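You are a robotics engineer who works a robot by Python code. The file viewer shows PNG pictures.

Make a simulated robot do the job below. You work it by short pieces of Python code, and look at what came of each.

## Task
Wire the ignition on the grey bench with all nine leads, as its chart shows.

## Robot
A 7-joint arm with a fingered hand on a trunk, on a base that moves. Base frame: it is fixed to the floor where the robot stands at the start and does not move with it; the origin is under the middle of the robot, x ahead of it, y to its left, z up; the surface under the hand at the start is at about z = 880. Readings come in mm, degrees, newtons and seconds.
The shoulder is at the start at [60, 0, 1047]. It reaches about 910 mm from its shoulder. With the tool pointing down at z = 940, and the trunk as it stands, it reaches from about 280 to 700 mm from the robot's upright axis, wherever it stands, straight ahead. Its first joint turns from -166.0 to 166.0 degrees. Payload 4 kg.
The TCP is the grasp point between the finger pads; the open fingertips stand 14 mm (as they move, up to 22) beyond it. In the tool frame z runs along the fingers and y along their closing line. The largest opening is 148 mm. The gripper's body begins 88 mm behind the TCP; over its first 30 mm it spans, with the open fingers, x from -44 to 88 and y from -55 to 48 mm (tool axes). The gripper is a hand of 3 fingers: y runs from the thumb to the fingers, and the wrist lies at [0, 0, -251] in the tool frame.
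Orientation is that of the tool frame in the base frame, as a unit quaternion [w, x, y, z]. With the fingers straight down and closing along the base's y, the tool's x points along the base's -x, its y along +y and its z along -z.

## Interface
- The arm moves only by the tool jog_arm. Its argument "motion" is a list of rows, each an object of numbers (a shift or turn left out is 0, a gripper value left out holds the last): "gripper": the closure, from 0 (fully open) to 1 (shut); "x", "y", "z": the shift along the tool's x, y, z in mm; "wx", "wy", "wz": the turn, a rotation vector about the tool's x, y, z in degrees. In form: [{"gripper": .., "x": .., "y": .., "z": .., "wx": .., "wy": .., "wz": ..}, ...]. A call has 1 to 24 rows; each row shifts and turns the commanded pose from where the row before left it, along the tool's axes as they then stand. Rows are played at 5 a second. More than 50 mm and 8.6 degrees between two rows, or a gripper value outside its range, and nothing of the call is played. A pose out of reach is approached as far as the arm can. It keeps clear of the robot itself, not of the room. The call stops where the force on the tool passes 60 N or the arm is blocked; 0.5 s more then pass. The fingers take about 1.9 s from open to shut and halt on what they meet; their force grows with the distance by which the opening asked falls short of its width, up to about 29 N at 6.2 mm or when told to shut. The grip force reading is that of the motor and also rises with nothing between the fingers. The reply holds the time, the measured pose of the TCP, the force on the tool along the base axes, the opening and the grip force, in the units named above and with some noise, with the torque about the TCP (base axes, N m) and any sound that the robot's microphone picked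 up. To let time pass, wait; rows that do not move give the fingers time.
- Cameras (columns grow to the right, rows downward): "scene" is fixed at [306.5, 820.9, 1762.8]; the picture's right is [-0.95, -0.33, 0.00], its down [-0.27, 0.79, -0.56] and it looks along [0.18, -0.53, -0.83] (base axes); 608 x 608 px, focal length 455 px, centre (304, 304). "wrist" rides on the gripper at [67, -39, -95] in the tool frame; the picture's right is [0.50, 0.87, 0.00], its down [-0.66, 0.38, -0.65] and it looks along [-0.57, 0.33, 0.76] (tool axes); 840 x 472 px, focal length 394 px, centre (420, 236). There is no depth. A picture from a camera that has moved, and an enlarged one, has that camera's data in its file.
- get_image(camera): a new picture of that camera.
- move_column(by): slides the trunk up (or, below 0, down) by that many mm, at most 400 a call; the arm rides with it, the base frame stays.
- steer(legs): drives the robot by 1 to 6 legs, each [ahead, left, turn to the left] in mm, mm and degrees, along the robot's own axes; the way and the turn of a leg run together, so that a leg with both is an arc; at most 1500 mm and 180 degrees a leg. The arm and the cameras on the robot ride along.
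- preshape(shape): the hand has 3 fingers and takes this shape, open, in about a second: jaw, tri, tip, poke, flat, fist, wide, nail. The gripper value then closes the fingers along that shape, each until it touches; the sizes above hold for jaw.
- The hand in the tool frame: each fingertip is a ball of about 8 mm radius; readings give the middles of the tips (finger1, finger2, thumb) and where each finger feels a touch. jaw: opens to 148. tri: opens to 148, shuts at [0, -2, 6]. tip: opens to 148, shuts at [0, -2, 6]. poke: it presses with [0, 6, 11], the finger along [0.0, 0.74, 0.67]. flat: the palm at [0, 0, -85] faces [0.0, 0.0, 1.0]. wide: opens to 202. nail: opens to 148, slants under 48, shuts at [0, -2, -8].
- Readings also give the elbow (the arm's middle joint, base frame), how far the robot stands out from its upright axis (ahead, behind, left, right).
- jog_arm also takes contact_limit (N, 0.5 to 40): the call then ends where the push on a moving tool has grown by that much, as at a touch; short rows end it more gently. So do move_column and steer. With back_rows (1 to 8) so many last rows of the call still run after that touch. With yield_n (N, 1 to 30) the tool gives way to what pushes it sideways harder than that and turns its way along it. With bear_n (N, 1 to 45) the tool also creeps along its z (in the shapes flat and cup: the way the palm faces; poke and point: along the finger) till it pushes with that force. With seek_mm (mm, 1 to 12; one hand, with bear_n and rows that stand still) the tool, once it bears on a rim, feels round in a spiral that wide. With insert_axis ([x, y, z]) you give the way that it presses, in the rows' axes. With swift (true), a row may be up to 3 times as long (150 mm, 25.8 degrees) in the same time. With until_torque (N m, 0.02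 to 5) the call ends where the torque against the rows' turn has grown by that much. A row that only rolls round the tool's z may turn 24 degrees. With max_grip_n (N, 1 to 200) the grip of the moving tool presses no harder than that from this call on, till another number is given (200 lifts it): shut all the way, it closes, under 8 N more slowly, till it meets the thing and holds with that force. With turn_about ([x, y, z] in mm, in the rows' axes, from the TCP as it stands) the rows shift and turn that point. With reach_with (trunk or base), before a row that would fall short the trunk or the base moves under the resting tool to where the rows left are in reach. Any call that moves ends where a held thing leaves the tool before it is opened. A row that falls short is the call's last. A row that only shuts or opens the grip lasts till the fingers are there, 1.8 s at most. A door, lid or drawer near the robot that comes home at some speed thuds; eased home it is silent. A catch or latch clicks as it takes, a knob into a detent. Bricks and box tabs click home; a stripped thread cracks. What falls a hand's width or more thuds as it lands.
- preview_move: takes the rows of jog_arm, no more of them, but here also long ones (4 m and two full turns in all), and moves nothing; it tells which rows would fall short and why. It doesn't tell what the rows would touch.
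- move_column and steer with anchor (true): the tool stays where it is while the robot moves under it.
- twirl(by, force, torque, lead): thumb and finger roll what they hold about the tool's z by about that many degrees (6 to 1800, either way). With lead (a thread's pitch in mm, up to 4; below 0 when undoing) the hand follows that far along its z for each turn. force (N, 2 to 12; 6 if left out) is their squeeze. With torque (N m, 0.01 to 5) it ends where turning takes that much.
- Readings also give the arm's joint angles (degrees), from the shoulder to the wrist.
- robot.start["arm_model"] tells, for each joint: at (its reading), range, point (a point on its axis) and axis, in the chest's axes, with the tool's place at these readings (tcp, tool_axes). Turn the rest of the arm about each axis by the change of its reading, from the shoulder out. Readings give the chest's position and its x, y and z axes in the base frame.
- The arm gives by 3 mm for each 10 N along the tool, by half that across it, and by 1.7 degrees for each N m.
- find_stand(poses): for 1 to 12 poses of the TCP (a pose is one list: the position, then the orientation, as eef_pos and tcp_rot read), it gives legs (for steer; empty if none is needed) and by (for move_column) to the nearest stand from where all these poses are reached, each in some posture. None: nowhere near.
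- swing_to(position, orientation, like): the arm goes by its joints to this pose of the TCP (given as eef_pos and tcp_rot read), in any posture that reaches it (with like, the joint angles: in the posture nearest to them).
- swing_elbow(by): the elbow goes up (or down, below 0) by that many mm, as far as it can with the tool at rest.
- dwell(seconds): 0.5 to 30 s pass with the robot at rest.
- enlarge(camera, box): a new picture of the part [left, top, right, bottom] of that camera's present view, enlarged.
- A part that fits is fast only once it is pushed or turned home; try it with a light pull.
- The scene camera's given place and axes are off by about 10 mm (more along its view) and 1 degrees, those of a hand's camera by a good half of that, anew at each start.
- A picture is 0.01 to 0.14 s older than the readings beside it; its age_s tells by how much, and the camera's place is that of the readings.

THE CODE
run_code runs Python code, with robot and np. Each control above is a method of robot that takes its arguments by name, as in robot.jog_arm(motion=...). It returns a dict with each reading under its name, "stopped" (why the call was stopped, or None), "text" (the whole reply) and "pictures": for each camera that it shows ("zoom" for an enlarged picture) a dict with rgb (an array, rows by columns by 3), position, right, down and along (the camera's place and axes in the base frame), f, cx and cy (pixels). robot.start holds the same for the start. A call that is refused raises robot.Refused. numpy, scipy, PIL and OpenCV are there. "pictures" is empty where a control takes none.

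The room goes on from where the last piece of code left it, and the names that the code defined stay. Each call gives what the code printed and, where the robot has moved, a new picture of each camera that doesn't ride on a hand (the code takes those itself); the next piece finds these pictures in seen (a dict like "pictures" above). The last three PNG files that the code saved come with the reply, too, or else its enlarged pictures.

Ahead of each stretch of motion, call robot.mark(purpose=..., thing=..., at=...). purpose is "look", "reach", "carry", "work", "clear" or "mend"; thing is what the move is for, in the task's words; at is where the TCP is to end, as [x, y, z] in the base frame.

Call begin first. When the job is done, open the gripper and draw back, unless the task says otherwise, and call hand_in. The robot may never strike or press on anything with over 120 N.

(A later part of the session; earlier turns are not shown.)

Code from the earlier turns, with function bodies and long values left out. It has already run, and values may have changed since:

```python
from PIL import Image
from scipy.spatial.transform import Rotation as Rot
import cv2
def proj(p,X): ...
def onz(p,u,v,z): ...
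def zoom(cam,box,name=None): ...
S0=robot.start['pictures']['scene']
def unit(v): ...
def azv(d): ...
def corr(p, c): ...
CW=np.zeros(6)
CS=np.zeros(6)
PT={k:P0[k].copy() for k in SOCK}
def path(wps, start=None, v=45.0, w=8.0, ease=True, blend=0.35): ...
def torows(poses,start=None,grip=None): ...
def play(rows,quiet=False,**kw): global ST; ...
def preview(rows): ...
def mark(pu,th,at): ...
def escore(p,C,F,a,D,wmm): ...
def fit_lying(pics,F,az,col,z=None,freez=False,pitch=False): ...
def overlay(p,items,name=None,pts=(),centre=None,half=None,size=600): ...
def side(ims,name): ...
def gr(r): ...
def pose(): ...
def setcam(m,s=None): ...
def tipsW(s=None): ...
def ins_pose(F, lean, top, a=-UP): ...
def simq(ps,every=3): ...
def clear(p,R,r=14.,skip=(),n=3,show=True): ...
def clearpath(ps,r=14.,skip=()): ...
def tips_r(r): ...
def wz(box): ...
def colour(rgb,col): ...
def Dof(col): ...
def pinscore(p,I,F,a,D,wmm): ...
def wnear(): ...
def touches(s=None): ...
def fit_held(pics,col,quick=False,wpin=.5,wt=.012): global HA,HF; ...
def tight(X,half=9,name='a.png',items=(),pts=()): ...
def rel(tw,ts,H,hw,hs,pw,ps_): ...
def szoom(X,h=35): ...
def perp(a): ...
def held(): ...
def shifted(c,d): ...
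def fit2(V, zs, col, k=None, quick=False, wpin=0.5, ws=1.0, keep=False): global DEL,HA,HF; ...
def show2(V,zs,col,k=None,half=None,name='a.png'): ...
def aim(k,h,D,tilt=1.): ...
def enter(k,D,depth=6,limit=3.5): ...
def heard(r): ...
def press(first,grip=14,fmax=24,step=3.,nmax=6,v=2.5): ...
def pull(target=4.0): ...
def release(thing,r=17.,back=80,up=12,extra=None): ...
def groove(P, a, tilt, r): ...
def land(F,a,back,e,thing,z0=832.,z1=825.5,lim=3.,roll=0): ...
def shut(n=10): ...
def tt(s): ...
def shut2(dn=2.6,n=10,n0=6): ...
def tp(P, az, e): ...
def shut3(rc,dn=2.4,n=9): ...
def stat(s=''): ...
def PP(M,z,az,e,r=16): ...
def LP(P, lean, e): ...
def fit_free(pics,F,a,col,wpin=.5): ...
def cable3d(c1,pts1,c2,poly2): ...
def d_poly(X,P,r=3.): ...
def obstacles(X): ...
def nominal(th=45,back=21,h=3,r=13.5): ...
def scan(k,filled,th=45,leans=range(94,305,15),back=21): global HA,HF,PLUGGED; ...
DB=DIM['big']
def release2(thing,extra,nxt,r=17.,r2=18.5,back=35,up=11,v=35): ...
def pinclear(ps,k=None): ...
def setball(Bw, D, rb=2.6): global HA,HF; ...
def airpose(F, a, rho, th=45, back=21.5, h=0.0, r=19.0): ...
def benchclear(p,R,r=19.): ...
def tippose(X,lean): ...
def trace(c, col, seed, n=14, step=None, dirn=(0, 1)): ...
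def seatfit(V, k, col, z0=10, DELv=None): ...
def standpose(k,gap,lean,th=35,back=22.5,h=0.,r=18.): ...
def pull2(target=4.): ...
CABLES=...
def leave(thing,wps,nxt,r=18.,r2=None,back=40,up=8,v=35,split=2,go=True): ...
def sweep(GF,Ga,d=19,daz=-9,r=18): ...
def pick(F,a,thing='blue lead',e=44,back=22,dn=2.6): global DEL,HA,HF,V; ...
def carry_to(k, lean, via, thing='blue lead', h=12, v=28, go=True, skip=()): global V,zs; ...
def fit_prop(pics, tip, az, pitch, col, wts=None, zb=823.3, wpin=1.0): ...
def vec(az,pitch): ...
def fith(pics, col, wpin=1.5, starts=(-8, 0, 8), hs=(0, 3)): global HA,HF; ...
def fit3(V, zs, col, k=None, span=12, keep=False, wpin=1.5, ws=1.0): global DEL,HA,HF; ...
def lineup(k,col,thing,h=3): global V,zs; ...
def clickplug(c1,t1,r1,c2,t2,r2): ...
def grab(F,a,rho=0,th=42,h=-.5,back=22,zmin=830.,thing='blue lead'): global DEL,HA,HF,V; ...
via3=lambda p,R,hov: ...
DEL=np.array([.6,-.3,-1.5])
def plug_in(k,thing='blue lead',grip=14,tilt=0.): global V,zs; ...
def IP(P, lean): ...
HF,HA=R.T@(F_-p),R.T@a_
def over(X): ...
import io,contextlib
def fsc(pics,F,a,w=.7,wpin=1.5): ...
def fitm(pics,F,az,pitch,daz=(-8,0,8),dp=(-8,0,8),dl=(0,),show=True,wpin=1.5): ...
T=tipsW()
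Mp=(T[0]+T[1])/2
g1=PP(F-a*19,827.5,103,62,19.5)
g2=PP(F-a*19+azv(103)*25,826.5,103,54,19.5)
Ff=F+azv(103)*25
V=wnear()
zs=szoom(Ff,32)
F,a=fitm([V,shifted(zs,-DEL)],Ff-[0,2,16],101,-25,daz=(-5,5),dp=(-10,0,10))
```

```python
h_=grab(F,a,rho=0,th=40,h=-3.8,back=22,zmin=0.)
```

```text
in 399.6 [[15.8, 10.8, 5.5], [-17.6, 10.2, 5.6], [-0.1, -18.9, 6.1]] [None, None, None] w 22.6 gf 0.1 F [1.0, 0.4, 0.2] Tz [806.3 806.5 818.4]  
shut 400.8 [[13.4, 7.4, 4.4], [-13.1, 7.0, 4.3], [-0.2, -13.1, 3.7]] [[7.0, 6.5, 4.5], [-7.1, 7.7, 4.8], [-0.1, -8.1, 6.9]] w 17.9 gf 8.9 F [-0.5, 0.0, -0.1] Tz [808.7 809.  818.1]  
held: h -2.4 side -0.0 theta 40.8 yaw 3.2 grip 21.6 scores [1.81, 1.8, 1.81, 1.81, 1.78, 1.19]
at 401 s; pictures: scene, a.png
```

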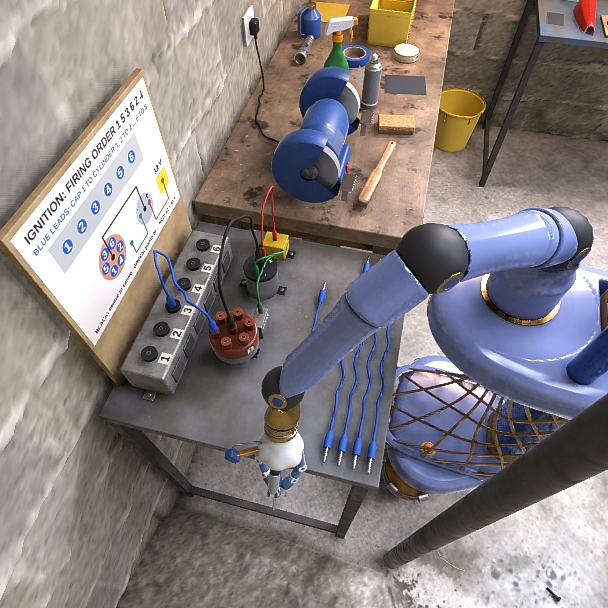

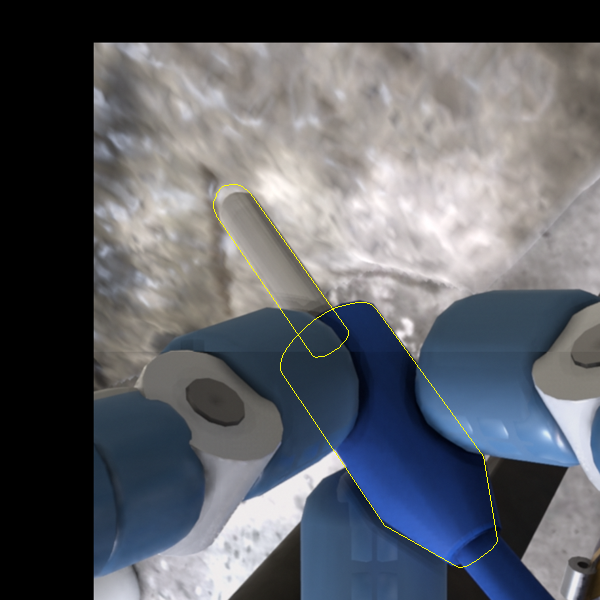

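```python
def HP(P,az,pitch):  # TCP at P; the held plug points towards az, pitched; thumb on its upper side
    a_=vec(az,pitch);n=vec(az,pitch+90);nt=unit(-(np.array([0,0,1.])-HA*HA[2]))
    Rr=np.stack([a_,n,np.cross(a_,n)],1)@np.stack([HA,nt,np.cross(HA,nt)],1).T
    return np.array(P,float),Rr
k='cap6';p,R=pose()
hov=ins_pose(PT[k]+[0,0,DB['Lp']+13]-DEL,268,'thumb')
wps=[(p+[0,3,50],R),HP([422,560,1040],100,-35),HP([415,450,1230],112,-45),HP([365,400,1265],185,-48),HP([450,375,1255],262,-55),HP([490,400,1150],275,-75),IP([560,450,1065],272),IP([688,452,1047],270)]
ps=path(wps,v=34,w=7.5);print(len(ps));clearpath(ps,13.);pinclear(ps);simq(ps,3);t=preview(torows(ps))
ps2=path([IP([697,397,1036],269),IP([682,385,1005],268),hov],start=wps[-1],v=14,w=5);clearpath(ps2,13.,skip=('cable black',));pinclear(ps2);simq(ps2,3)
g=ins_pose(PT[k]-DEL,268,'thumb');clear(*g,13.,skip=('t'+k,'cable black'),n=4)
```

```text
47
clearance [178, 185, 186, 178, 177, 180, 186, 197, 208, 222, 233, 243, 254, 264, 272, 279, 285, 291, 297, 303, 305, 306, 306, 304, 301, 296, 291, 284, 276, 269, 263, 257, 252, 247, 237, 220, 197, 168, 142, 117, 93, 67, 39, 16, 18, 24, 17]
[(15.8, 'cable black', 'thumb-mid'), (67.3, 'cable blue3', 'thumb-tip'), (76.7, 'plug cap3', 'thumb-tip')]
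pin clearance [273, 271, 259, 246, 235, 228, 226, 226, 230, 239, 252, 265, 280, 287, 294, 300, 305, 309, 314, 318, 323, 326, 328, 327, 325, 321, 315, 307, 298, 288, 276, 265, 254, 243, 228, 210, 188, 167, 145, 122, 102, 83, 68, 51, 40, 42, 45]
[418.9 656.7 832.5] [-48.  60.  -6.  81.  50.  33.  87.] 0.0 elbow [ 256.8  399.4 1286.4] wrist [ 433.9  550.8 1059.5] cam [485.9 661.  935.1]
[419.9 625.9 923.8] [-51.  47. -12.  87.  42.  42.  93.] 0.0 elbow [ 222.8  379.7 1349.7] wrist [ 434.2  534.7 1157.2] cam [ 484.6  639.  1027.1]
[ 421.3  576.5 1010.7] [-54.  36. -19.  89.  32.  52.  96.] 0.0 elbow [ 189.9  349.5 1398.4] wrist [ 433.3  507.9 1251.9] cam [ 481.8  602.8 1114.1]
[ 419.9  526.8 1097.4] [-55.  27. -23.  87.  23.  65.  97.] 0.0 elbow [ 163.7  315.  1431.7] wrist [ 430.4  479.2 1343.6] cam [ 475.2  566.2 1199.5]
[ 416.5  477.3 1182.5] [-55.  20. -25.  81.  15.  79.  94.] 0.0 elbow [ 145.4  284.5 1451.5] wrist [ 425.3  449.4 1431.8] cam [ 464.9  529.6 1282.3]
[ 407.6  444.  1232.7] [-53.  16. -25.  78.  11.  87.  82.] 0.0 elbow [ 135.3  265.4 1460.9] wrist [ 415.9  428.8 1483.1] cam [ 439.9  510.  1330.8]
[ 392.8  427.8 1245.5] [-52.  13. -22.  79.   8.  89.  61.] 0.0 elbow [ 124.8  250.4 1467.7] wrist [ 401.9  418.7 1496.2] cam [ 397.   501.9 1343.2]
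[ 378.6  412.9 1255.8] [-52.  10. -20.  82.   5.  90.  41.] 0.0 elbow [ 113.1  235.5 1473.5] wrist [ 386.4  409.2 1506.6] cam [ 353.1  483.6 1352.7]
[ 377.3  400.6 1261.6] [-50.   8. -19.  83.   3.  90.  19.] 0.0 elbow [ 107.2  226.1 1476.3] wrist [ 380.9  398.4 1512.6] cam [ 325.3  456.  1357.9]
[ 393.   391.8 1261.7] [-47.   8. -18.  82.   4.  89.  -6.] 0.0 elbow [ 111.   224.7 1475.8] wrist [ 391.6  385.4 1512.6] cam [ 321.9  421.5 1357.1]
[ 417.3  384.6 1258.8] [-43.  10. -17.  80.   5.  88. -31.] 0.0 elbow [ 122.7  227.7 1472.8] wrist [ 412.9  370.6 1509.4] cam [ 338.2  382.7 1352.5]
[ 441.6  377.5 1255.8] [-38.  13. -16.  78.   8.  87. -57.] 0.0 elbow [ 138.8  230.9 1468.1] wrist [ 437.3  355.1 1505.8] cam [ 366.9  343.4 1346.9]
[ 472.7  389.2 1195.4] [-30.  16. -14.  86.  21.  75. -83.] 0.0 elbow [ 161.9  227.5 1461.2] wrist [ 474.2  315.2 1435.3] cam [ 409.3  319.2 1273.7]
[ 519.1  420.8 1114.7] [ -20.   27.   -9.   88.   40.   66. -104.] 0.0 elbow [ 223.9  231.5 1430.3] wrist [ 527.4  288.  1327.5] cam [ 461.5  328.6 1171.5]
[ 589.4  450.1 1061.5] [ -15.   43.   -5.   75.   50.   65. -109.] 0.0 elbow [ 294.9  235.6 1369.7] wrist [ 593.8  286.6 1251.9] cam [ 528.6  352.6 1104.5]
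[ 678.1  451.8 1048.4] [-13.  63.  -7.  38.  48.  76. -96.] 0.0 elbow [ 358.2  237.5 1265.2] wrist [ 678.5  287.9 1238.4] cam [ 615.   355.8 1091.2]
[ 688.  452. 1047.] [-12.  68.  -7.  29.  48.  79. -93.] 0.0 elbow [ 366.8  235.9 1240.4] wrist [ 688.  288. 1237.] cam [ 624.6  356.2 1089.8]
preview: every row is in reach
fingertips at the last pose, as now bent (base frame): [[674.0, 458.0, 1047.0], [700.0, 459.0, 1050.0], [689.0, 444.0, 1036.0]]
clearance [50, 45, 41, 37, 33, 27, 21, 19, 16, 16, 18, 19]
[(16.1, 'cable blue3', 'f2-tip'), (41.2, 'plug cap3', 'f1-tip'), (48.6, 'plug capc', 'f1-tip')]
pin clearance [40, 29, 19, 9, -1, 1, 5, 12, 17, 16, 13, 11]
[ 689.   445.8 1045.8] [ -7.  68.  11.  30.  31.  76. -90.] 0.0 elbow [ 369.5  218.8 1241.3] wrist [ 688.7  281.8 1235.8] cam [ 625.4  350.1 1088.5]
[ 695.1  408.5 1038.3] [ -3.  67.  11.  32.  31.  77. -93.] 0.0 elbow [ 371.   199.  1243.6] wrist [ 692.8  244.6 1228.3] cam [ 630.4  313.6 1081.1]
[ 686.   388.3 1013.4] [ -0.  63.  11.  45.  33.  70. -99.] 0.0 elbow [ 364.5  182.3 1265.9] wrist [ 681.   224.4 1203.5] cam [ 619.7  294.4 1056.2]
[655.6 382.9 994. ] [   2.   57.   13.   61.   34.   62. -105.] 0.0 elbow [ 349.8  170.4 1299.8] wrist [ 649.9  219.  1184. ] cam [ 588.9  289.3 1036.8]
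[643.8 382.  989. ] [   3.   55.   13.   66.   35.   59. -107.] 0.0 elbow [ 344.5  167.1 1309.7] wrist [ 638.1  218.1 1179.1] cam [ 577.1  288.4 1031.8]
[(4.3, 'plug capc', 'f1-tip'), (12.3, 'cable blue3', 'f2-mid'), (16.4, 'tcap2', 'thumb-tip'), (19.0, 'tcapc', 'f1-tip')]
at 401 s; pictures: scene
```

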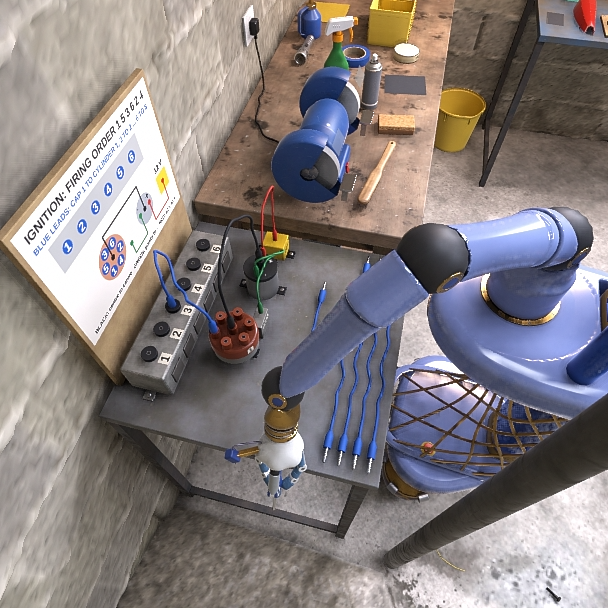

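```python
wps=[(p+[0,3,50],R),HP([422,560,1040],100,-35),HP([415,450,1230],112,-45),HP([365,400,1265],185,-48),HP([450,375,1255],262,-55),HP([490,400,1160],275,-72),IP([535,440,1095],270)]
ps=path(wps,v=34,w=7.5);t=preview(torows(ps))
mark('carry','blue lead',hov[0]);play(torows(ps),quiet=True);stat('turned')
w=robot.get_image(camera='wrist')['pictures']['wrist'];Image.fromarray(w['rgb']).resize((1260,708),Image.LANCZOS).save('b.png')
z=zoom('scene',[110,180,400,470]);Image.fromarray(z['rgb']).resize((1000,1000),Image.LANCZOS).save('c.png')
V=wnear();show2(V,None,'blue')
```

```text
preview: every row is in reach
fingertips at the last pose, as now bent (base frame): [[521.0, 446.0, 1095.0], [547.0, 447.0, 1098.0], [536.0, 432.0, 1084.0]]
turned 410.5 [[13.4, 7.4, 4.4], [-12.6, 7.6, 5.0], [-0.1, -11.3, 4.8]] [[6.7, 7.2, 5.0], [-8.0, 8.6, 5.1], [-0.5, -6.6, 9.0]] w 16.3 gf 9.0 F [0.1, -0.5, -0.7] Tz [1096.1 1097.2 1084.4]
at 411 s; pictures: scene, b.png, c.png, a.png
```

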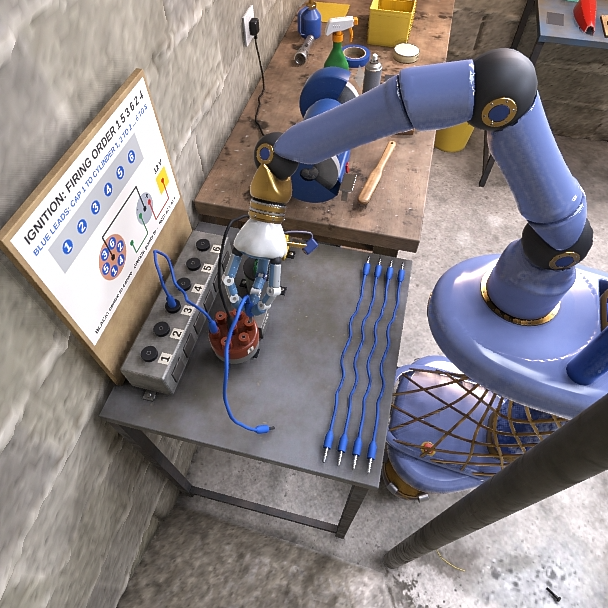

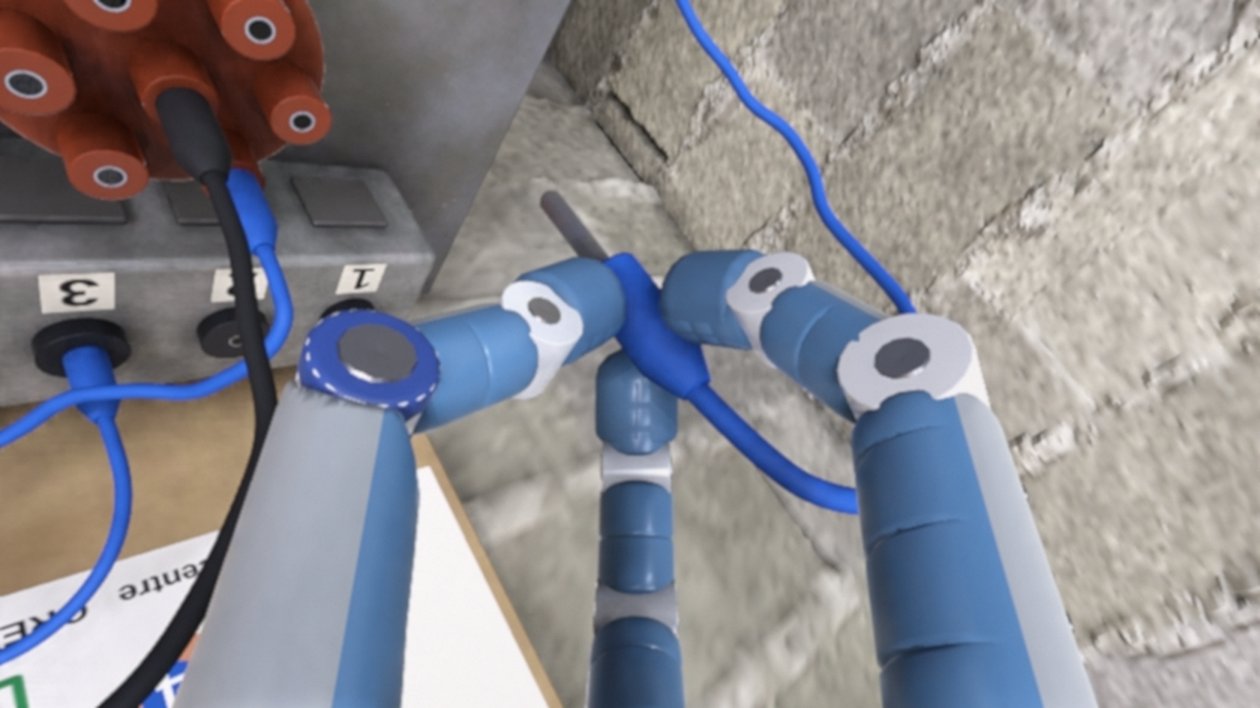

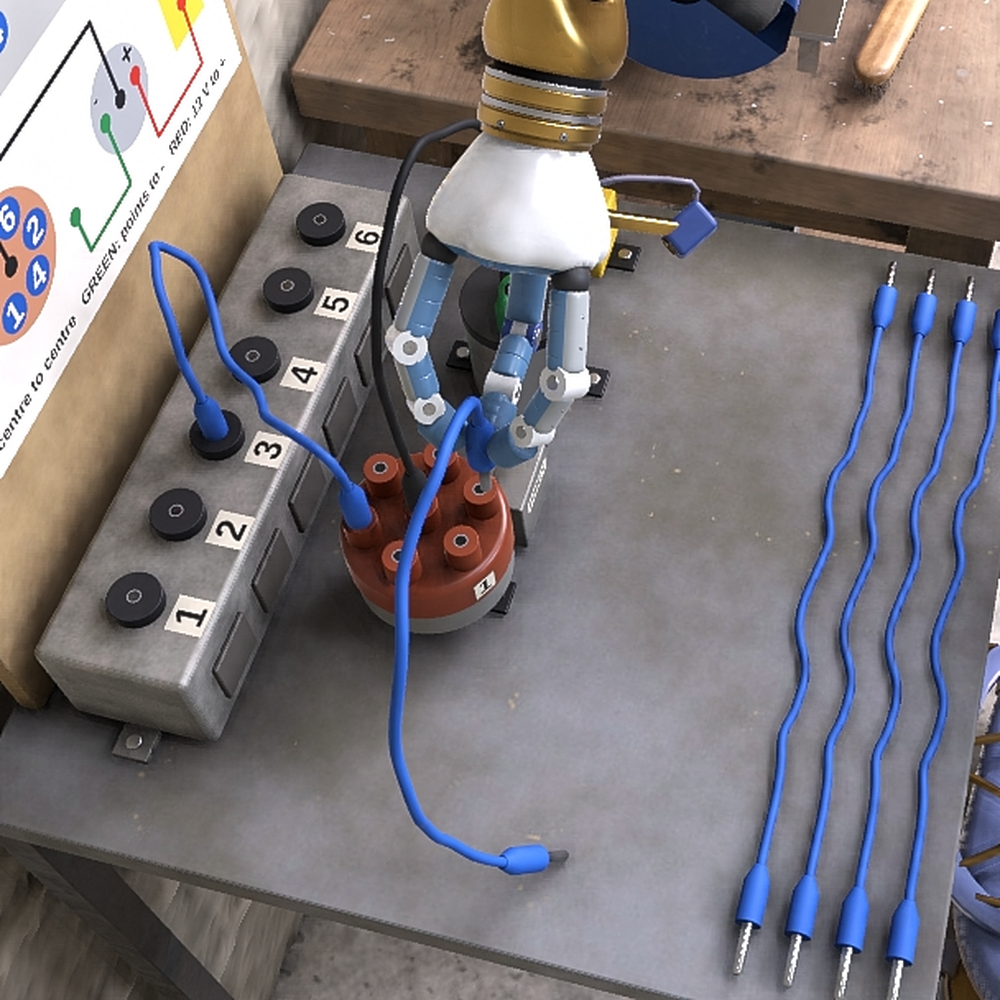

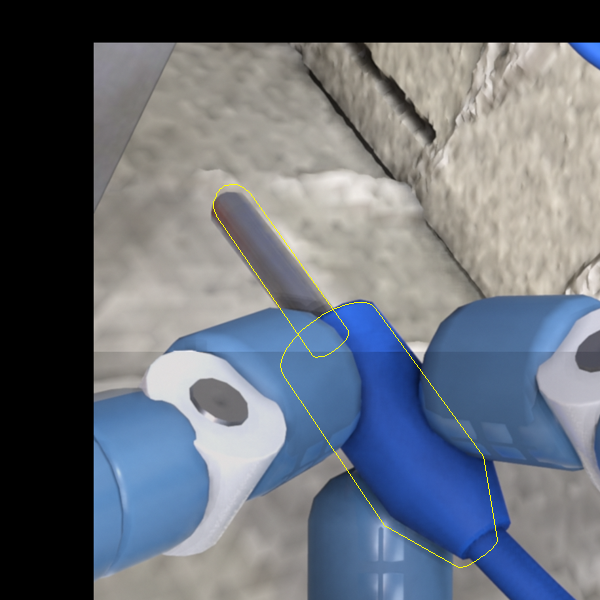

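```python
wb=corr(setcam(w),CW);zc=corr(z,CS);sz=z['rgb'].shape[0]/1000
W=lambda L:[(x/1.5,y/1.5) for x,y in L];Z=lambda L:[(x*sz,y*sz) for x,y in L]
Pb=cable3d(wb,W([(216,185),(240,260),(255,350),(265,420),(235,525),(195,610),(130,695)]),zc,Z([(412,470),(392,420),(380,370),(377,310),(385,240),(398,190),(418,150),(450,128),(478,124)]))
print()
P3=cable3d(wb,W([(263,250),(283,305),(268,350),(200,388),(100,395),(40,420),(2,440)]),zc,Z([(345,482),(322,455),(290,432),(263,415),(255,390),(232,365),(217,330),(205,285),(180,255),(155,245)]))
print()
P3b=cable3d(wb,W([(107,425),(123,490),(105,565),(60,622),(5,655)]),zc,Z([(200,400),(182,375),(168,330),(158,290),(154,248),(180,255)]))
zs=szoom(held()[0],28);fith([V,zs],'blue',starts=(-6,0,6),hs=(-2,));show2(V,zs,'blue')
```

```text
[608.9 403.8 965.3] 0.4
[612.1 403.2 994.7] 0.1
[ 616.3  399.5 1025.8] 0.2
[ 618.2  395.9 1048.2] 0.1
[ 621.5  382.6 1073.7] 0.4
[ 622.9  370.3 1090.5] 0.3
[ 624.7  357.6 1101.3] 0.3

[642.2 424.8 962.2] 1.8
[646.7 427.1 983.6] 0.1
[661.8 422.6 992.6] 0.2
[695.7 408.2 983.6] 0.0
[721.8 383.5 963.8] 0.0
[743.3 367.8 957.8] 0.1
[756.8 357.3 956.4] 0.2

[761.6 390.3 953.4] 0.0
[765.7 390.1 985.1] 0.1
[ 771.6  379.5 1013.8] 0.2
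[ 781.3  364.1 1027.9] 0.0
[ 790.3  349.  1030.3] 0.2
held: h -0.2 side -0.7 theta 41.4 yaw 0.7 grip 21.8 scores [3.81, 3.81, 3.79]
at 411 s; pictures: a.png
```

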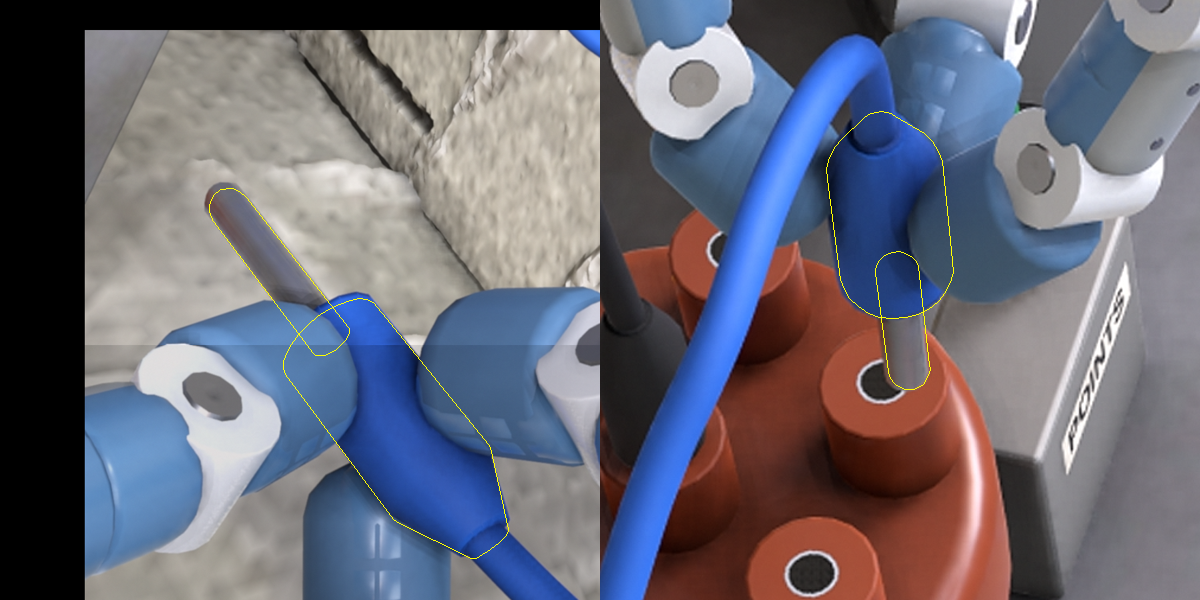

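```python
Sfree=corr(S0,CS)
CABLES['black']=np.r_[Pb,[[627,320,1118],[627,275,1110],[623,235,1060],[618,220,1000],[617.5,219,965]]]
CABLES['blue3']=np.r_[P3,[[780,340,975],[792,340,1010]],P3b[::-1]]
print([proj(zc,x).round()/sz for x in CABLES['black'][6:]])
def RP(P,lean,roll):
    P,R_=IP(P,lean);return P,Rot.from_rotvec([0,-np.radians(roll),0]).as_matrix()@R_
hov=ins_pose(PT[k]+[0,0,DB['Lp']+11]-DEL,268,'thumb')
wps=[RP([610,485,1090],272,5),RP([700,495,1062],277,15),RP([722,445,1048],277,14),RP([712,388,1022],273,7),RP([680,383,998],270,1),hov]
ps=path(wps,v=24,w=6);print(len(ps))
for p_,R_ in ps: print(p_.round(),end=' ');clear(p_,R_,13.,n=2)
pinclear(ps);simq(ps,2);t=preview(torows(ps))
```

```text
[array([383.2, 258.2]), array([403. , 187.5]), array([435.9, 139.8]), array([478.6, 154.6]), array([504.9, 205.6]), array([509.9, 240.1])]
18
[ 543.  444. 1095.] [(62.6, 'cable black', 'thumb-mid'), (130.1, 'plug capc', 'thumb-tip')]
[ 562.  456. 1093.] [(44.8, 'cable black', 'thumb-mid'), (118.8, 'cable blue3', 'thumb-tip')]
[ 582.  468. 1092.] [(31.0, 'cable black', 'thumb-mid'), (107.2, 'cable blue3', 'thumb-tip')]
[ 603.  479. 1090.] [(24.4, 'cable black', 'thumb-mid'), (95.3, 'cable blue3', 'thumb-mid')]
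[ 624.  485. 1085.] [(26.4, 'cable black', 'thumb-mid'), (82.4, 'cable blue3', 'thumb-mid')]
[ 646.  489. 1079.] [(34.5, 'cable black', 'thumb-palm'), (71.1, 'cable blue3', 'thumb-mid')]
[ 668.  491. 1072.] [(12.9, 'cable black', 'cam'), (65.3, 'cable blue3', 'thumb-mid')]
[ 689.  493. 1065.] [(-6.2, 'cable black', 'cam'), (65.5, 'cable blue3', 'thumb-mid')]
[ 705.  483. 1059.] [(-14.7, 'cable black', 'cam'), (63.5, 'cable blue3', 'thumb-mid')]
[ 714.  463. 1053.] [(1.5, 'cable black', 'cam'), (51.6, 'cable blue3', 'thumb-mid')]
[ 720.  443. 1046.] [(15.0, 'cable black', 'cam'), (39.8, 'cable blue3', 'thumb-mid')]
[ 718.  422. 1037.] [(21.7, 'cable black', 'cam'), (38.8, 'cable blue3', 'thumb-mid')]
[ 714.  401. 1028.] [(16.8, 'cable black', 'cam'), (29.5, 'cable blue3', 'thumb-tip')]
[ 704.  387. 1016.] [(10.8, 'cable black', 'cam'), (22.4, 'cable blue3', 'thumb-tip')]
[ 686.  384. 1003.] [(14.8, 'cable blue3', 'f2-tip'), (15.1, 'cable black', 'f1-mid')]
[665. 382. 994.] [(1.6, 'cable black', 'flange'), (15.0, 'cable blue3', 'f2-tip')]
[650. 380. 989.] [(-14.4, 'cable black', 'flange'), (20.2, 'cable blue3', 'f2-tip')]
[643. 379. 987.] [(-21.2, 'cable black', 'flange'), (22.7, 'cable blue3', 'f2-tip')]
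pin clearance [84, 78, 78, 83, 80, 77, 78, 85, 82, 67, 51, 32, 13, 0, 11, 19, 11, 9]
[ 542.5  444.1 1094.7] [ -17.   32.   -6.   89.   51.   61. -109.] 0.0 elbow [ 246.8  227.9 1414.8] wrist [ 540.4  280.2 1284.8] cam [ 478.4  348.5 1137.1]
[ 582.3  468.2 1091.9] [ -18.   38.   -6.   78.   50.   62. -106.] 0.0 elbow [ 274.5  240.9 1388.5] wrist [ 575.2  303.1 1280.9] cam [ 516.6  372.8 1132.3]
[ 623.6  485.5 1085.2] [ -18.   46.   -6.   65.   50.   63. -103.] 0.0 elbow [ 302.6  251.4 1355. ] wrist [ 610.   320.  1273.5] cam [ 557.3  389.4 1122.6]
[ 667.7  491.4 1072.1] [ -17.   55.   -6.   51.   49.   65. -104.] 0.0 elbow [ 331.6  256.1 1310.9] wrist [ 645.1  326.4 1259.9] cam [ 602.3  392.9 1104.7]
[ 704.5  483.2 1058.9] [ -15.   65.   -7.   33.   48.   70. -103.] 0.0 elbow [ 358.   251.4 1256.3] wrist [ 676.2  318.5 1246.2] cam [ 640.4  382.9 1088.3]
[ 719.6  442.5 1046.3] [ -11.   71.   -7.   23.   48.   76. -101.] 0.0 elbow [ 373.1  228.9 1220.2] wrist [ 694.6  277.7 1234. ] cam [ 655.5  342.6 1077.1]
[ 714.2  400.7 1027.8] [  -7.   69.   -7.   30.   49.   77. -103.] 0.0 elbow [ 373.3  209.5 1231.1] wrist [ 697.3  235.2 1215.8] cam [ 648.4  303.5 1063.2]
[ 686.1  384.  1002.9] [  -7.   64.   -6.   46.   50.   73. -105.] 0.0 elbow [ 363.6  204.9 1263.8] wrist [ 680.5  218.1 1191.1] cam [ 619.1  290.4 1045. ]
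[649.7 380.  989.1] [  -7.   56.   -6.   64.   52.   67. -110.] 0.0 elbow [ 345.1  205.3 1304.9] wrist [ 644.3  214.1 1177.4] cam [ 580.6  289.  1033.6]
[643.  379.3 987.1] [  -7.   55.   -6.   67.   52.   65. -111.] 0.0 elbow [ 341.7  205.1 1311.3] wrist [ 637.2  213.4 1175.4] cam [ 573.5  288.7 1031.9]
preview: every row is in reach
fingertips at the last pose, as now bent (base frame): [[632.0, 389.0, 988.0], [658.0, 389.0, 988.0], [645.0, 374.0, 976.0]]
at 411 s; pictures: scene
```

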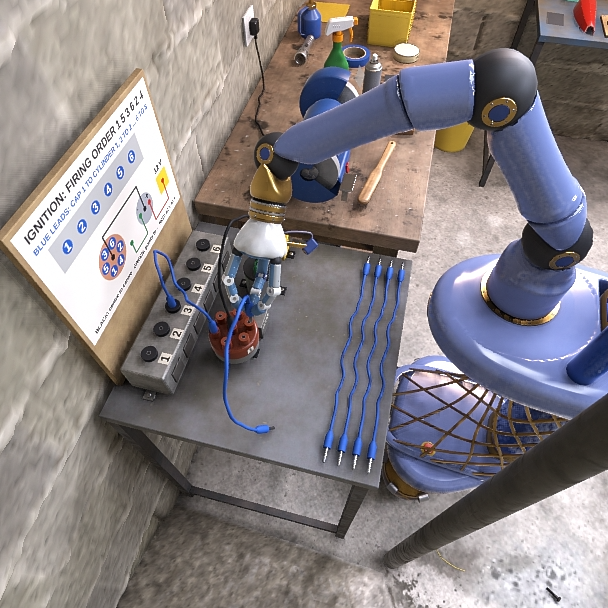

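```python
wps=[RP([610,497,1090],272,6),RP([712,514,1058],277,21),RP([726,450,1048],277,17),RP([709,391,1031],273,7),RP([677,382,1000],270,1),hov]
ps=path(wps,v=25,w=6);clearpath(ps,13.);pinclear(ps);simq(ps,3);t=preview(torows(ps))
if 'every row' in t:
    mark('carry','blue lead',hov[0]);play(torows(ps),quiet=True);stat('hover')
    V=wnear();zs=szoom(held()[0]-[0,0,10],25)
    w=robot.get_image(camera='wrist')['pictures']['wrist'];Image.fromarray(w['rgb']).resize((1260,708),Image.LANCZOS).save('b.png')
    z=zoom('scene',[110,180,400,470]);Image.fromarray(z['rgb']).resize((1000,1000),Image.LANCZOS).save('c.png')
    show2(V,zs,'blue',k)
```

```text
clearance [63, 47, 36, 33, 36, 42, 24, 6, -4, -4, 7, 17, 21, 15, 8, 12, 2, -14, -21]
[(-21.2, 'cable black', 'flange'), (22.7, 'cable blue3', 'f2-tip'), (26.9, 'plug capc', 'f1-tip')]
pin clearance [85, 82, 84, 92, 90, 90, 92, 100, 95, 90, 78, 59, 37, 15, -4, 12, 21, 12, 9]
[ 542.1  445.3 1094.7] [ -17.   31.   -6.   89.   51.   61. -109.] 0.0 elbow [ 246.3  228.3 1415.2] wrist [ 539.6  281.4 1284.9] cam [ 477.9  349.7 1137. ]
[ 599.4  487.2 1090.1] [ -19.   41.   -6.   73.   50.   61. -104.] 0.0 elbow [ 284.7  250.2 1375.6] wrist [ 586.7  321.8 1278.4] cam [ 532.6  391.8 1128.4]
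[ 664.3  506.1 1073. ] [ -19.   53.   -6.   55.   49.   60. -106.] 0.0 elbow [ 322.5  262.5 1322.6] wrist [ 631.8  341.2 1259.4] cam [ 596.6  408.2 1102.5]
[ 716.4  493.7 1054.8] [ -16.   64.   -7.   36.   48.   64. -107.] 0.0 elbow [ 355.3  256.8 1259.8] wrist [ 671.9  328.9 1238.9] cam [ 650.   393.3 1078.5]
[ 719.   425.6 1041. ] [ -10.   68.   -7.   31.   48.   73. -105.] 0.0 elbow [ 369.2  222.2 1240. ] wrist [ 692.1  260.7 1228.2] cam [ 653.1  327.  1071.9]
[ 684.9  384.2 1007.7] [  -7.   63.   -6.   47.   50.   73. -105.] 0.0 elbow [ 361.9  205.2 1268.2] wrist [ 678.9  218.4 1196. ] cam [ 617.9  290.5 1049.6]
[643.  379.3 987.1] [  -7.   55.   -6.   67.   52.   65. -111.] 0.0 elbow [ 341.7  205.1 1311.3] wrist [ 637.2  213.4 1175.4] cam [ 573.5  288.7 1031.9]
preview: every row is in reach
fingertips at the last pose, as now bent (base frame): [[632.0, 389.0, 988.0], [658.0, 389.0, 988.0], [645.0, 373.0, 976.0]]
hover 414.9 [[12.4, 6.7, 4.3], [-12.6, 7.6, 5.0], [-0.1, -11.3, 4.8]] [[7.1, 7.9, 5.1], [-8.4, 8.3, 4.8], [-0.3, -7.0, 8.5]] w 16.5 gf 9.4 F [0.3, 0.5, 0.4] Tz [988.  988.3 975.9]
at 416 s; pictures: scene, b.png, c.png, a.png
```

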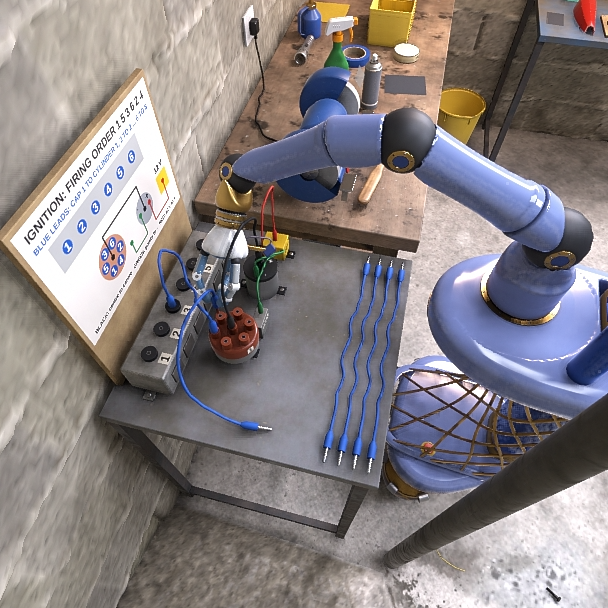

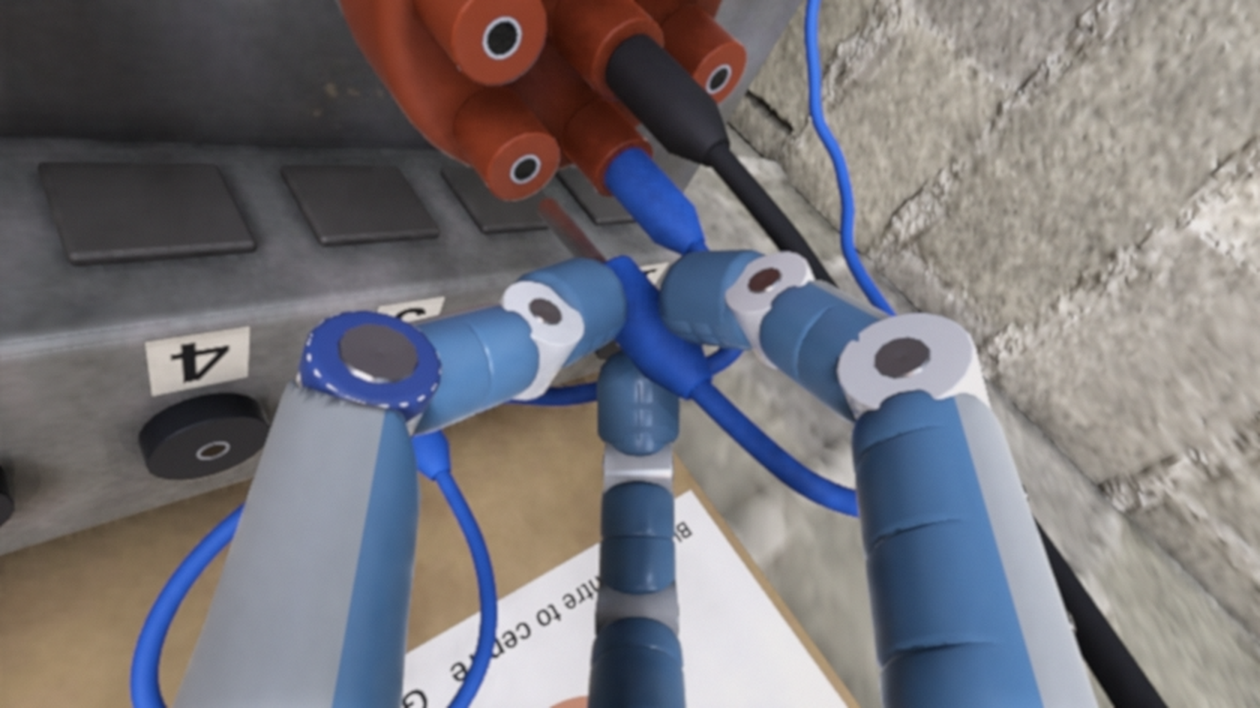

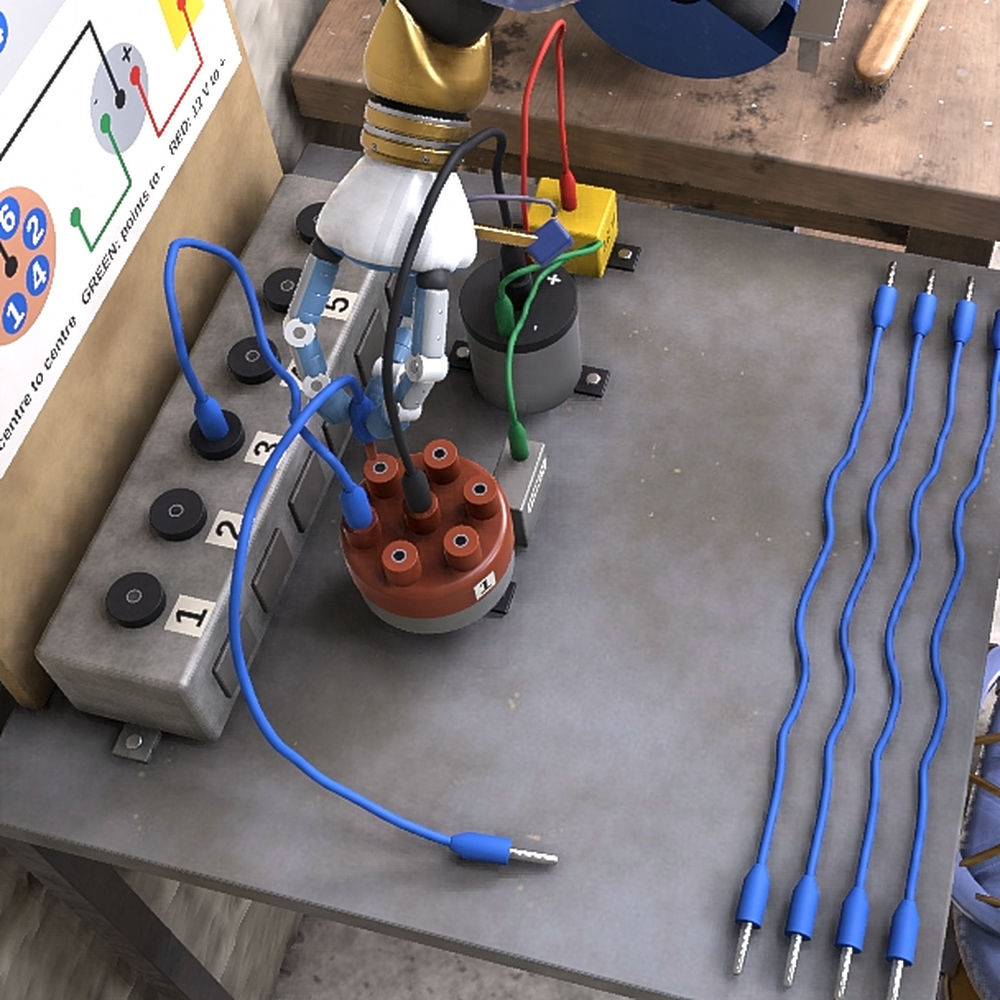

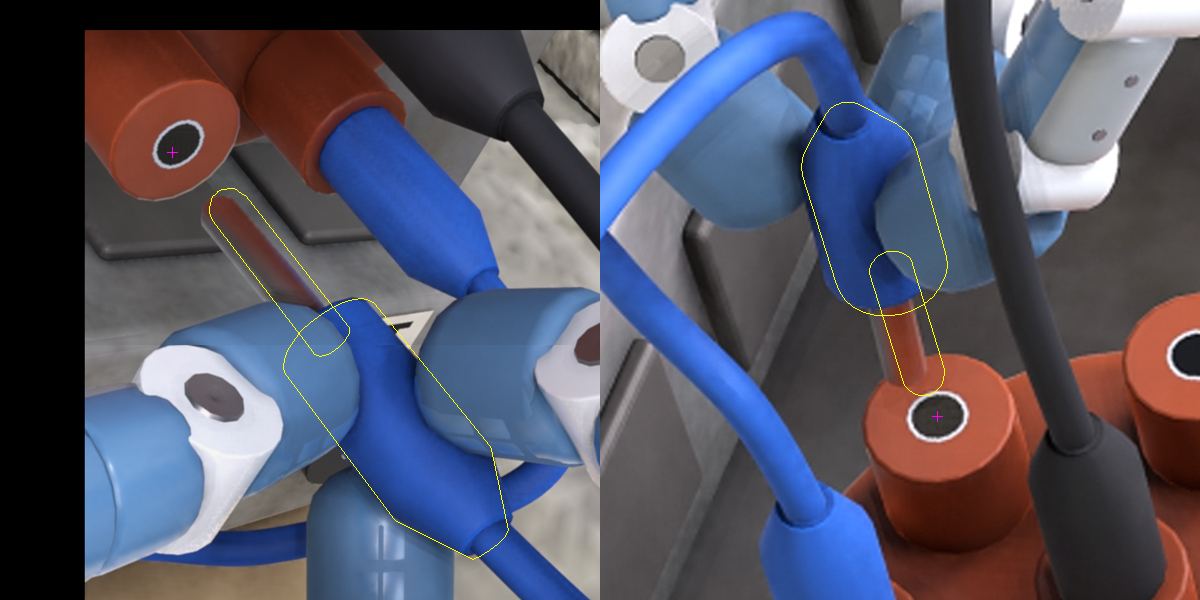

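```python
fit3(V,zs,'blue',k,span=6);show2(V,zs,'blue',k,name='b.png')
F,a=held();tip=F+a*30-PT[k]
if np.linalg.norm(tip[:2])<7 and 7<tip[2]<15: lineup(k,'blue','blue lead')
```

```text
cap6 ring 0.94 [-1.5  0.4  0. ]
fit: change [0.0, -0.3, 0.6, -1.9, 0.7, -0.3] scores [2.109999895095825, 2.1500000953674316] [4.26, 3.46, 3.04, 2.74, 2.75] theta 40.7 grip 22.2 off [-0.2, -0.2, -0.1] DEL [ 1.2 -0.8 -0.8] | tip [ 2.1  1.  10.7] tilt [1.7, 0.7]
 416.8 [[12.7, 7.8, 4.9], [-12.6, 7.6, 5.0], [-0.1, -11.3, 4.8]] [[7.2, 7.8, 4.0], [-8.1, 8.1, 5.3], [0.1, -7.0, 9.4]] w 16.4 gf 9.1 F [-0.4, -0.2, -0.3] Tz [980.5 979.9 967.9]  
cap6 ring 0.88 [-0.3 -0.5  0. ]
fit: change [0.6, -0.7, -0.4, -0.7, -0.6, 1.2] scores [2.259999990463257, 2.190000057220459] [4.4] theta 41.3 grip 21.9 off [0.3, -1.1, -1.0] DEL [ 1.8  0.1 -1.2] | tip [ 1.5 -0.   2.5] tilt [1.0, -0.6]
at 417 s; pictures: scene, b.png, a.png
```

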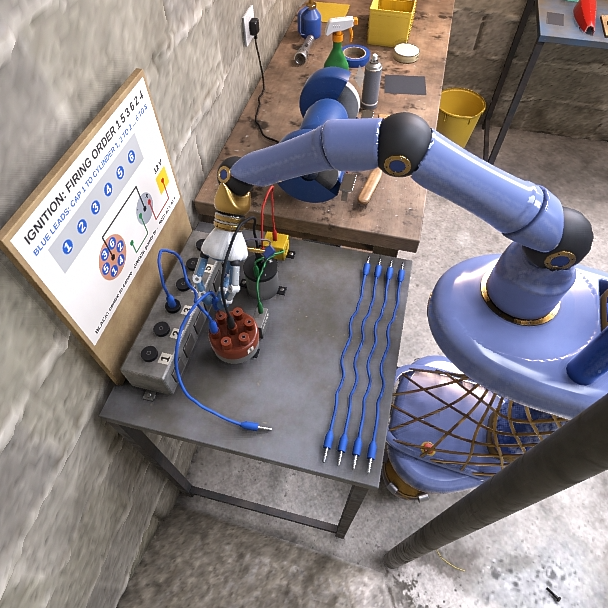

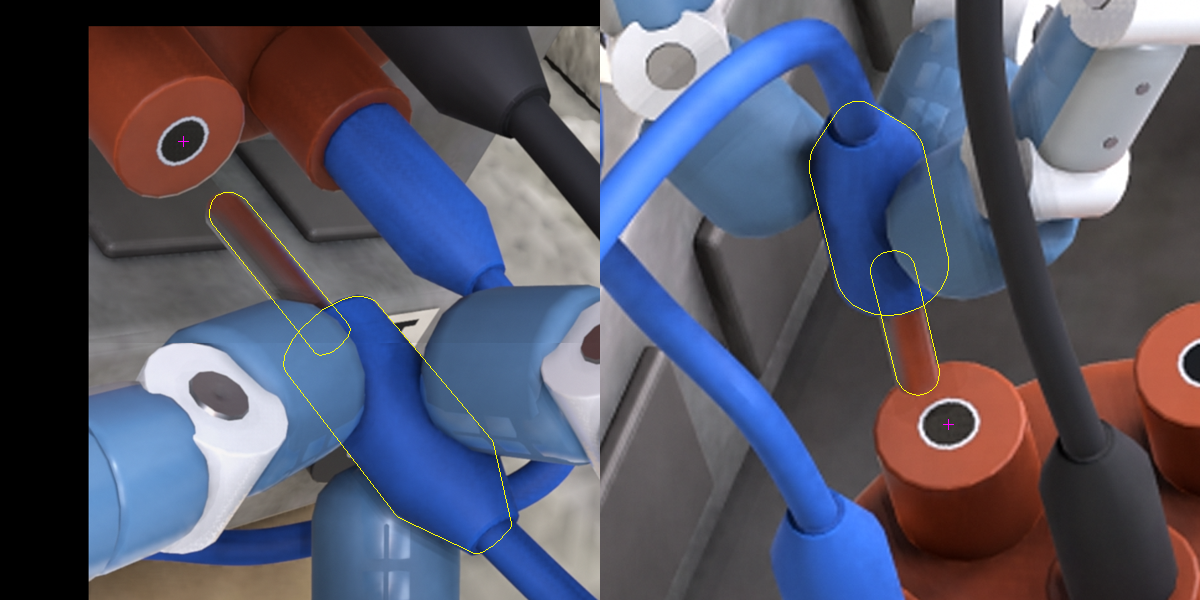

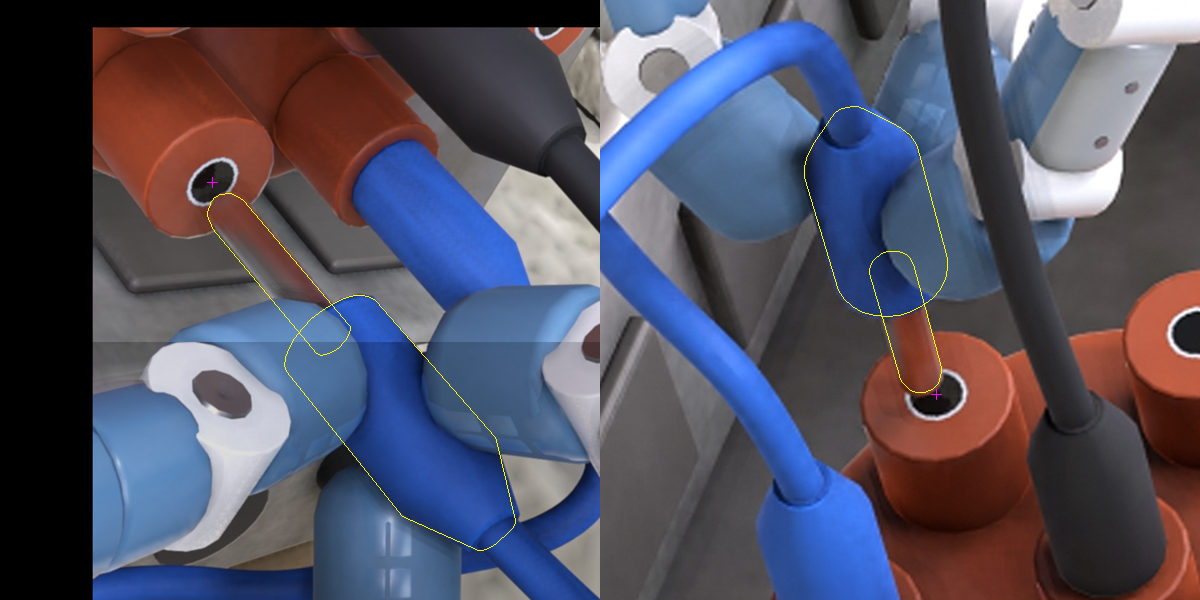

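```python
plug_in(k)
```

```text
tip from hole [  0.4  -0.5 -11.2] [0.1, -0.4, 2.9] 
  down 20.3 F [1.3, -0.9, 10.5] gf 13.7  
  down 23.6 F [-0.6, -1.5, 12.1] gf 13.8 heard: snap 
 421.6 [[11.2, 8.3, 3.9], [-13.1, 9.5, 4.0], [0.1, -9.5, 3.2]] [[8.0, 9.4, 4.5], [-8.2, 8.0, 3.7], [-0.2, -4.6, 6.6]] w 17.3 gf 13.8 F [-0.6, -1.5, 12.1] Tz [944.3 944.7 933. ]  heard: snap
  pull: up 3.1 F [-0.2, 0.2, -3.6] [0.08, -0.49, -3.2]
at 423 s; pictures: scene, a.png
```

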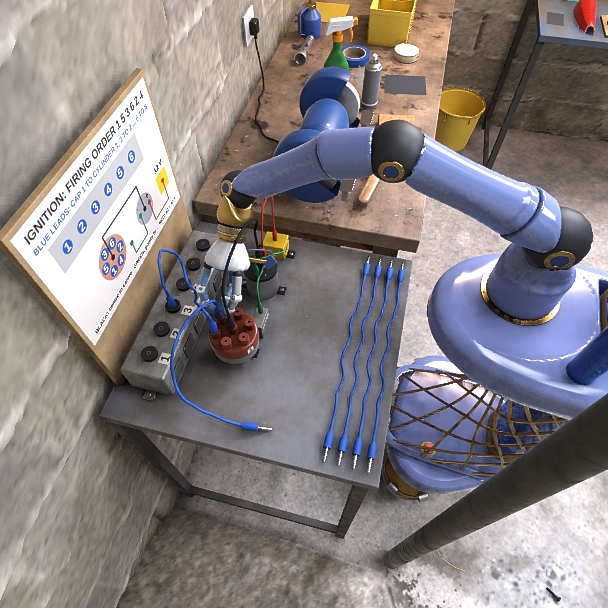

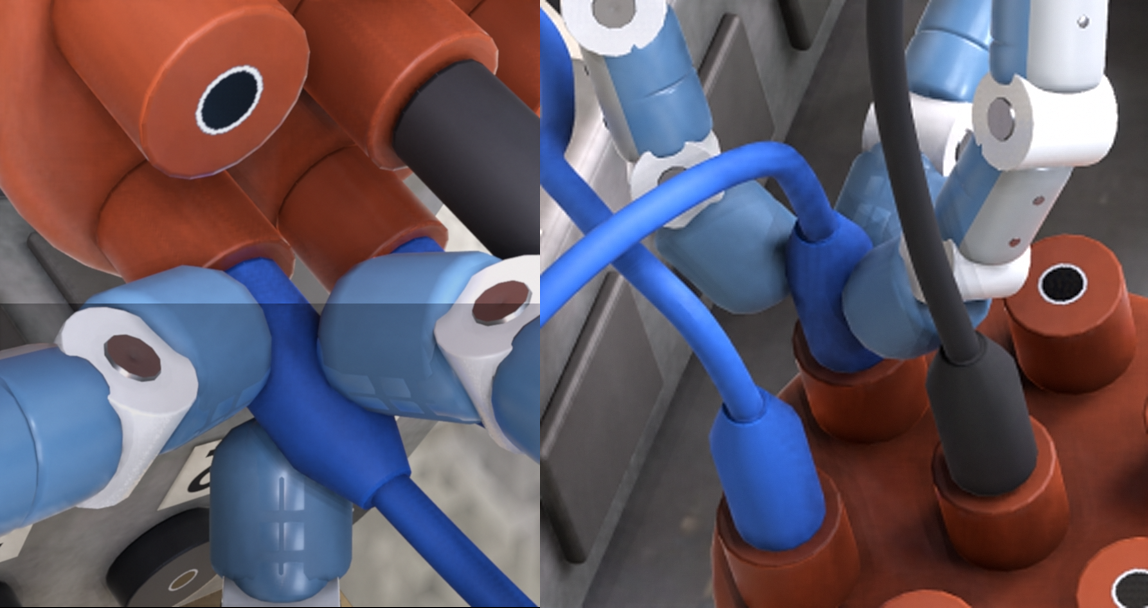

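```python
z=corr(zoom('scene',[150,280,320,450]),CS);Image.fromarray(z['rgb']).resize((1000,1000),Image.LANCZOS).save('b.png')
X=onz(corr(S0,CS),256,427,827);zs=szoom(X,25);print(X)
F,a=fit_prop([zs],X+azv(197)*30,197,-5,'blue');overlay(zs,[(F,a,DB)],'a.png',centre=F,half=50)
F2,a2=fit_lying([zs],F,197,'blue',z=827.2);print(fsc([zs],F,a),fsc([zs],F2,a2))
```

```text
[500.  565.2 827. ]
blue face [497.2 565.  824.9] az 190.6 pitch -3.5 scores [2.56, 2.56, 2.56]
blue face [497.1 565.6 827.2] az 189.8 pitch 0.0 score 0.7
3.0986505 3.0113142
at 423 s; pictures: b.png, a.png
```

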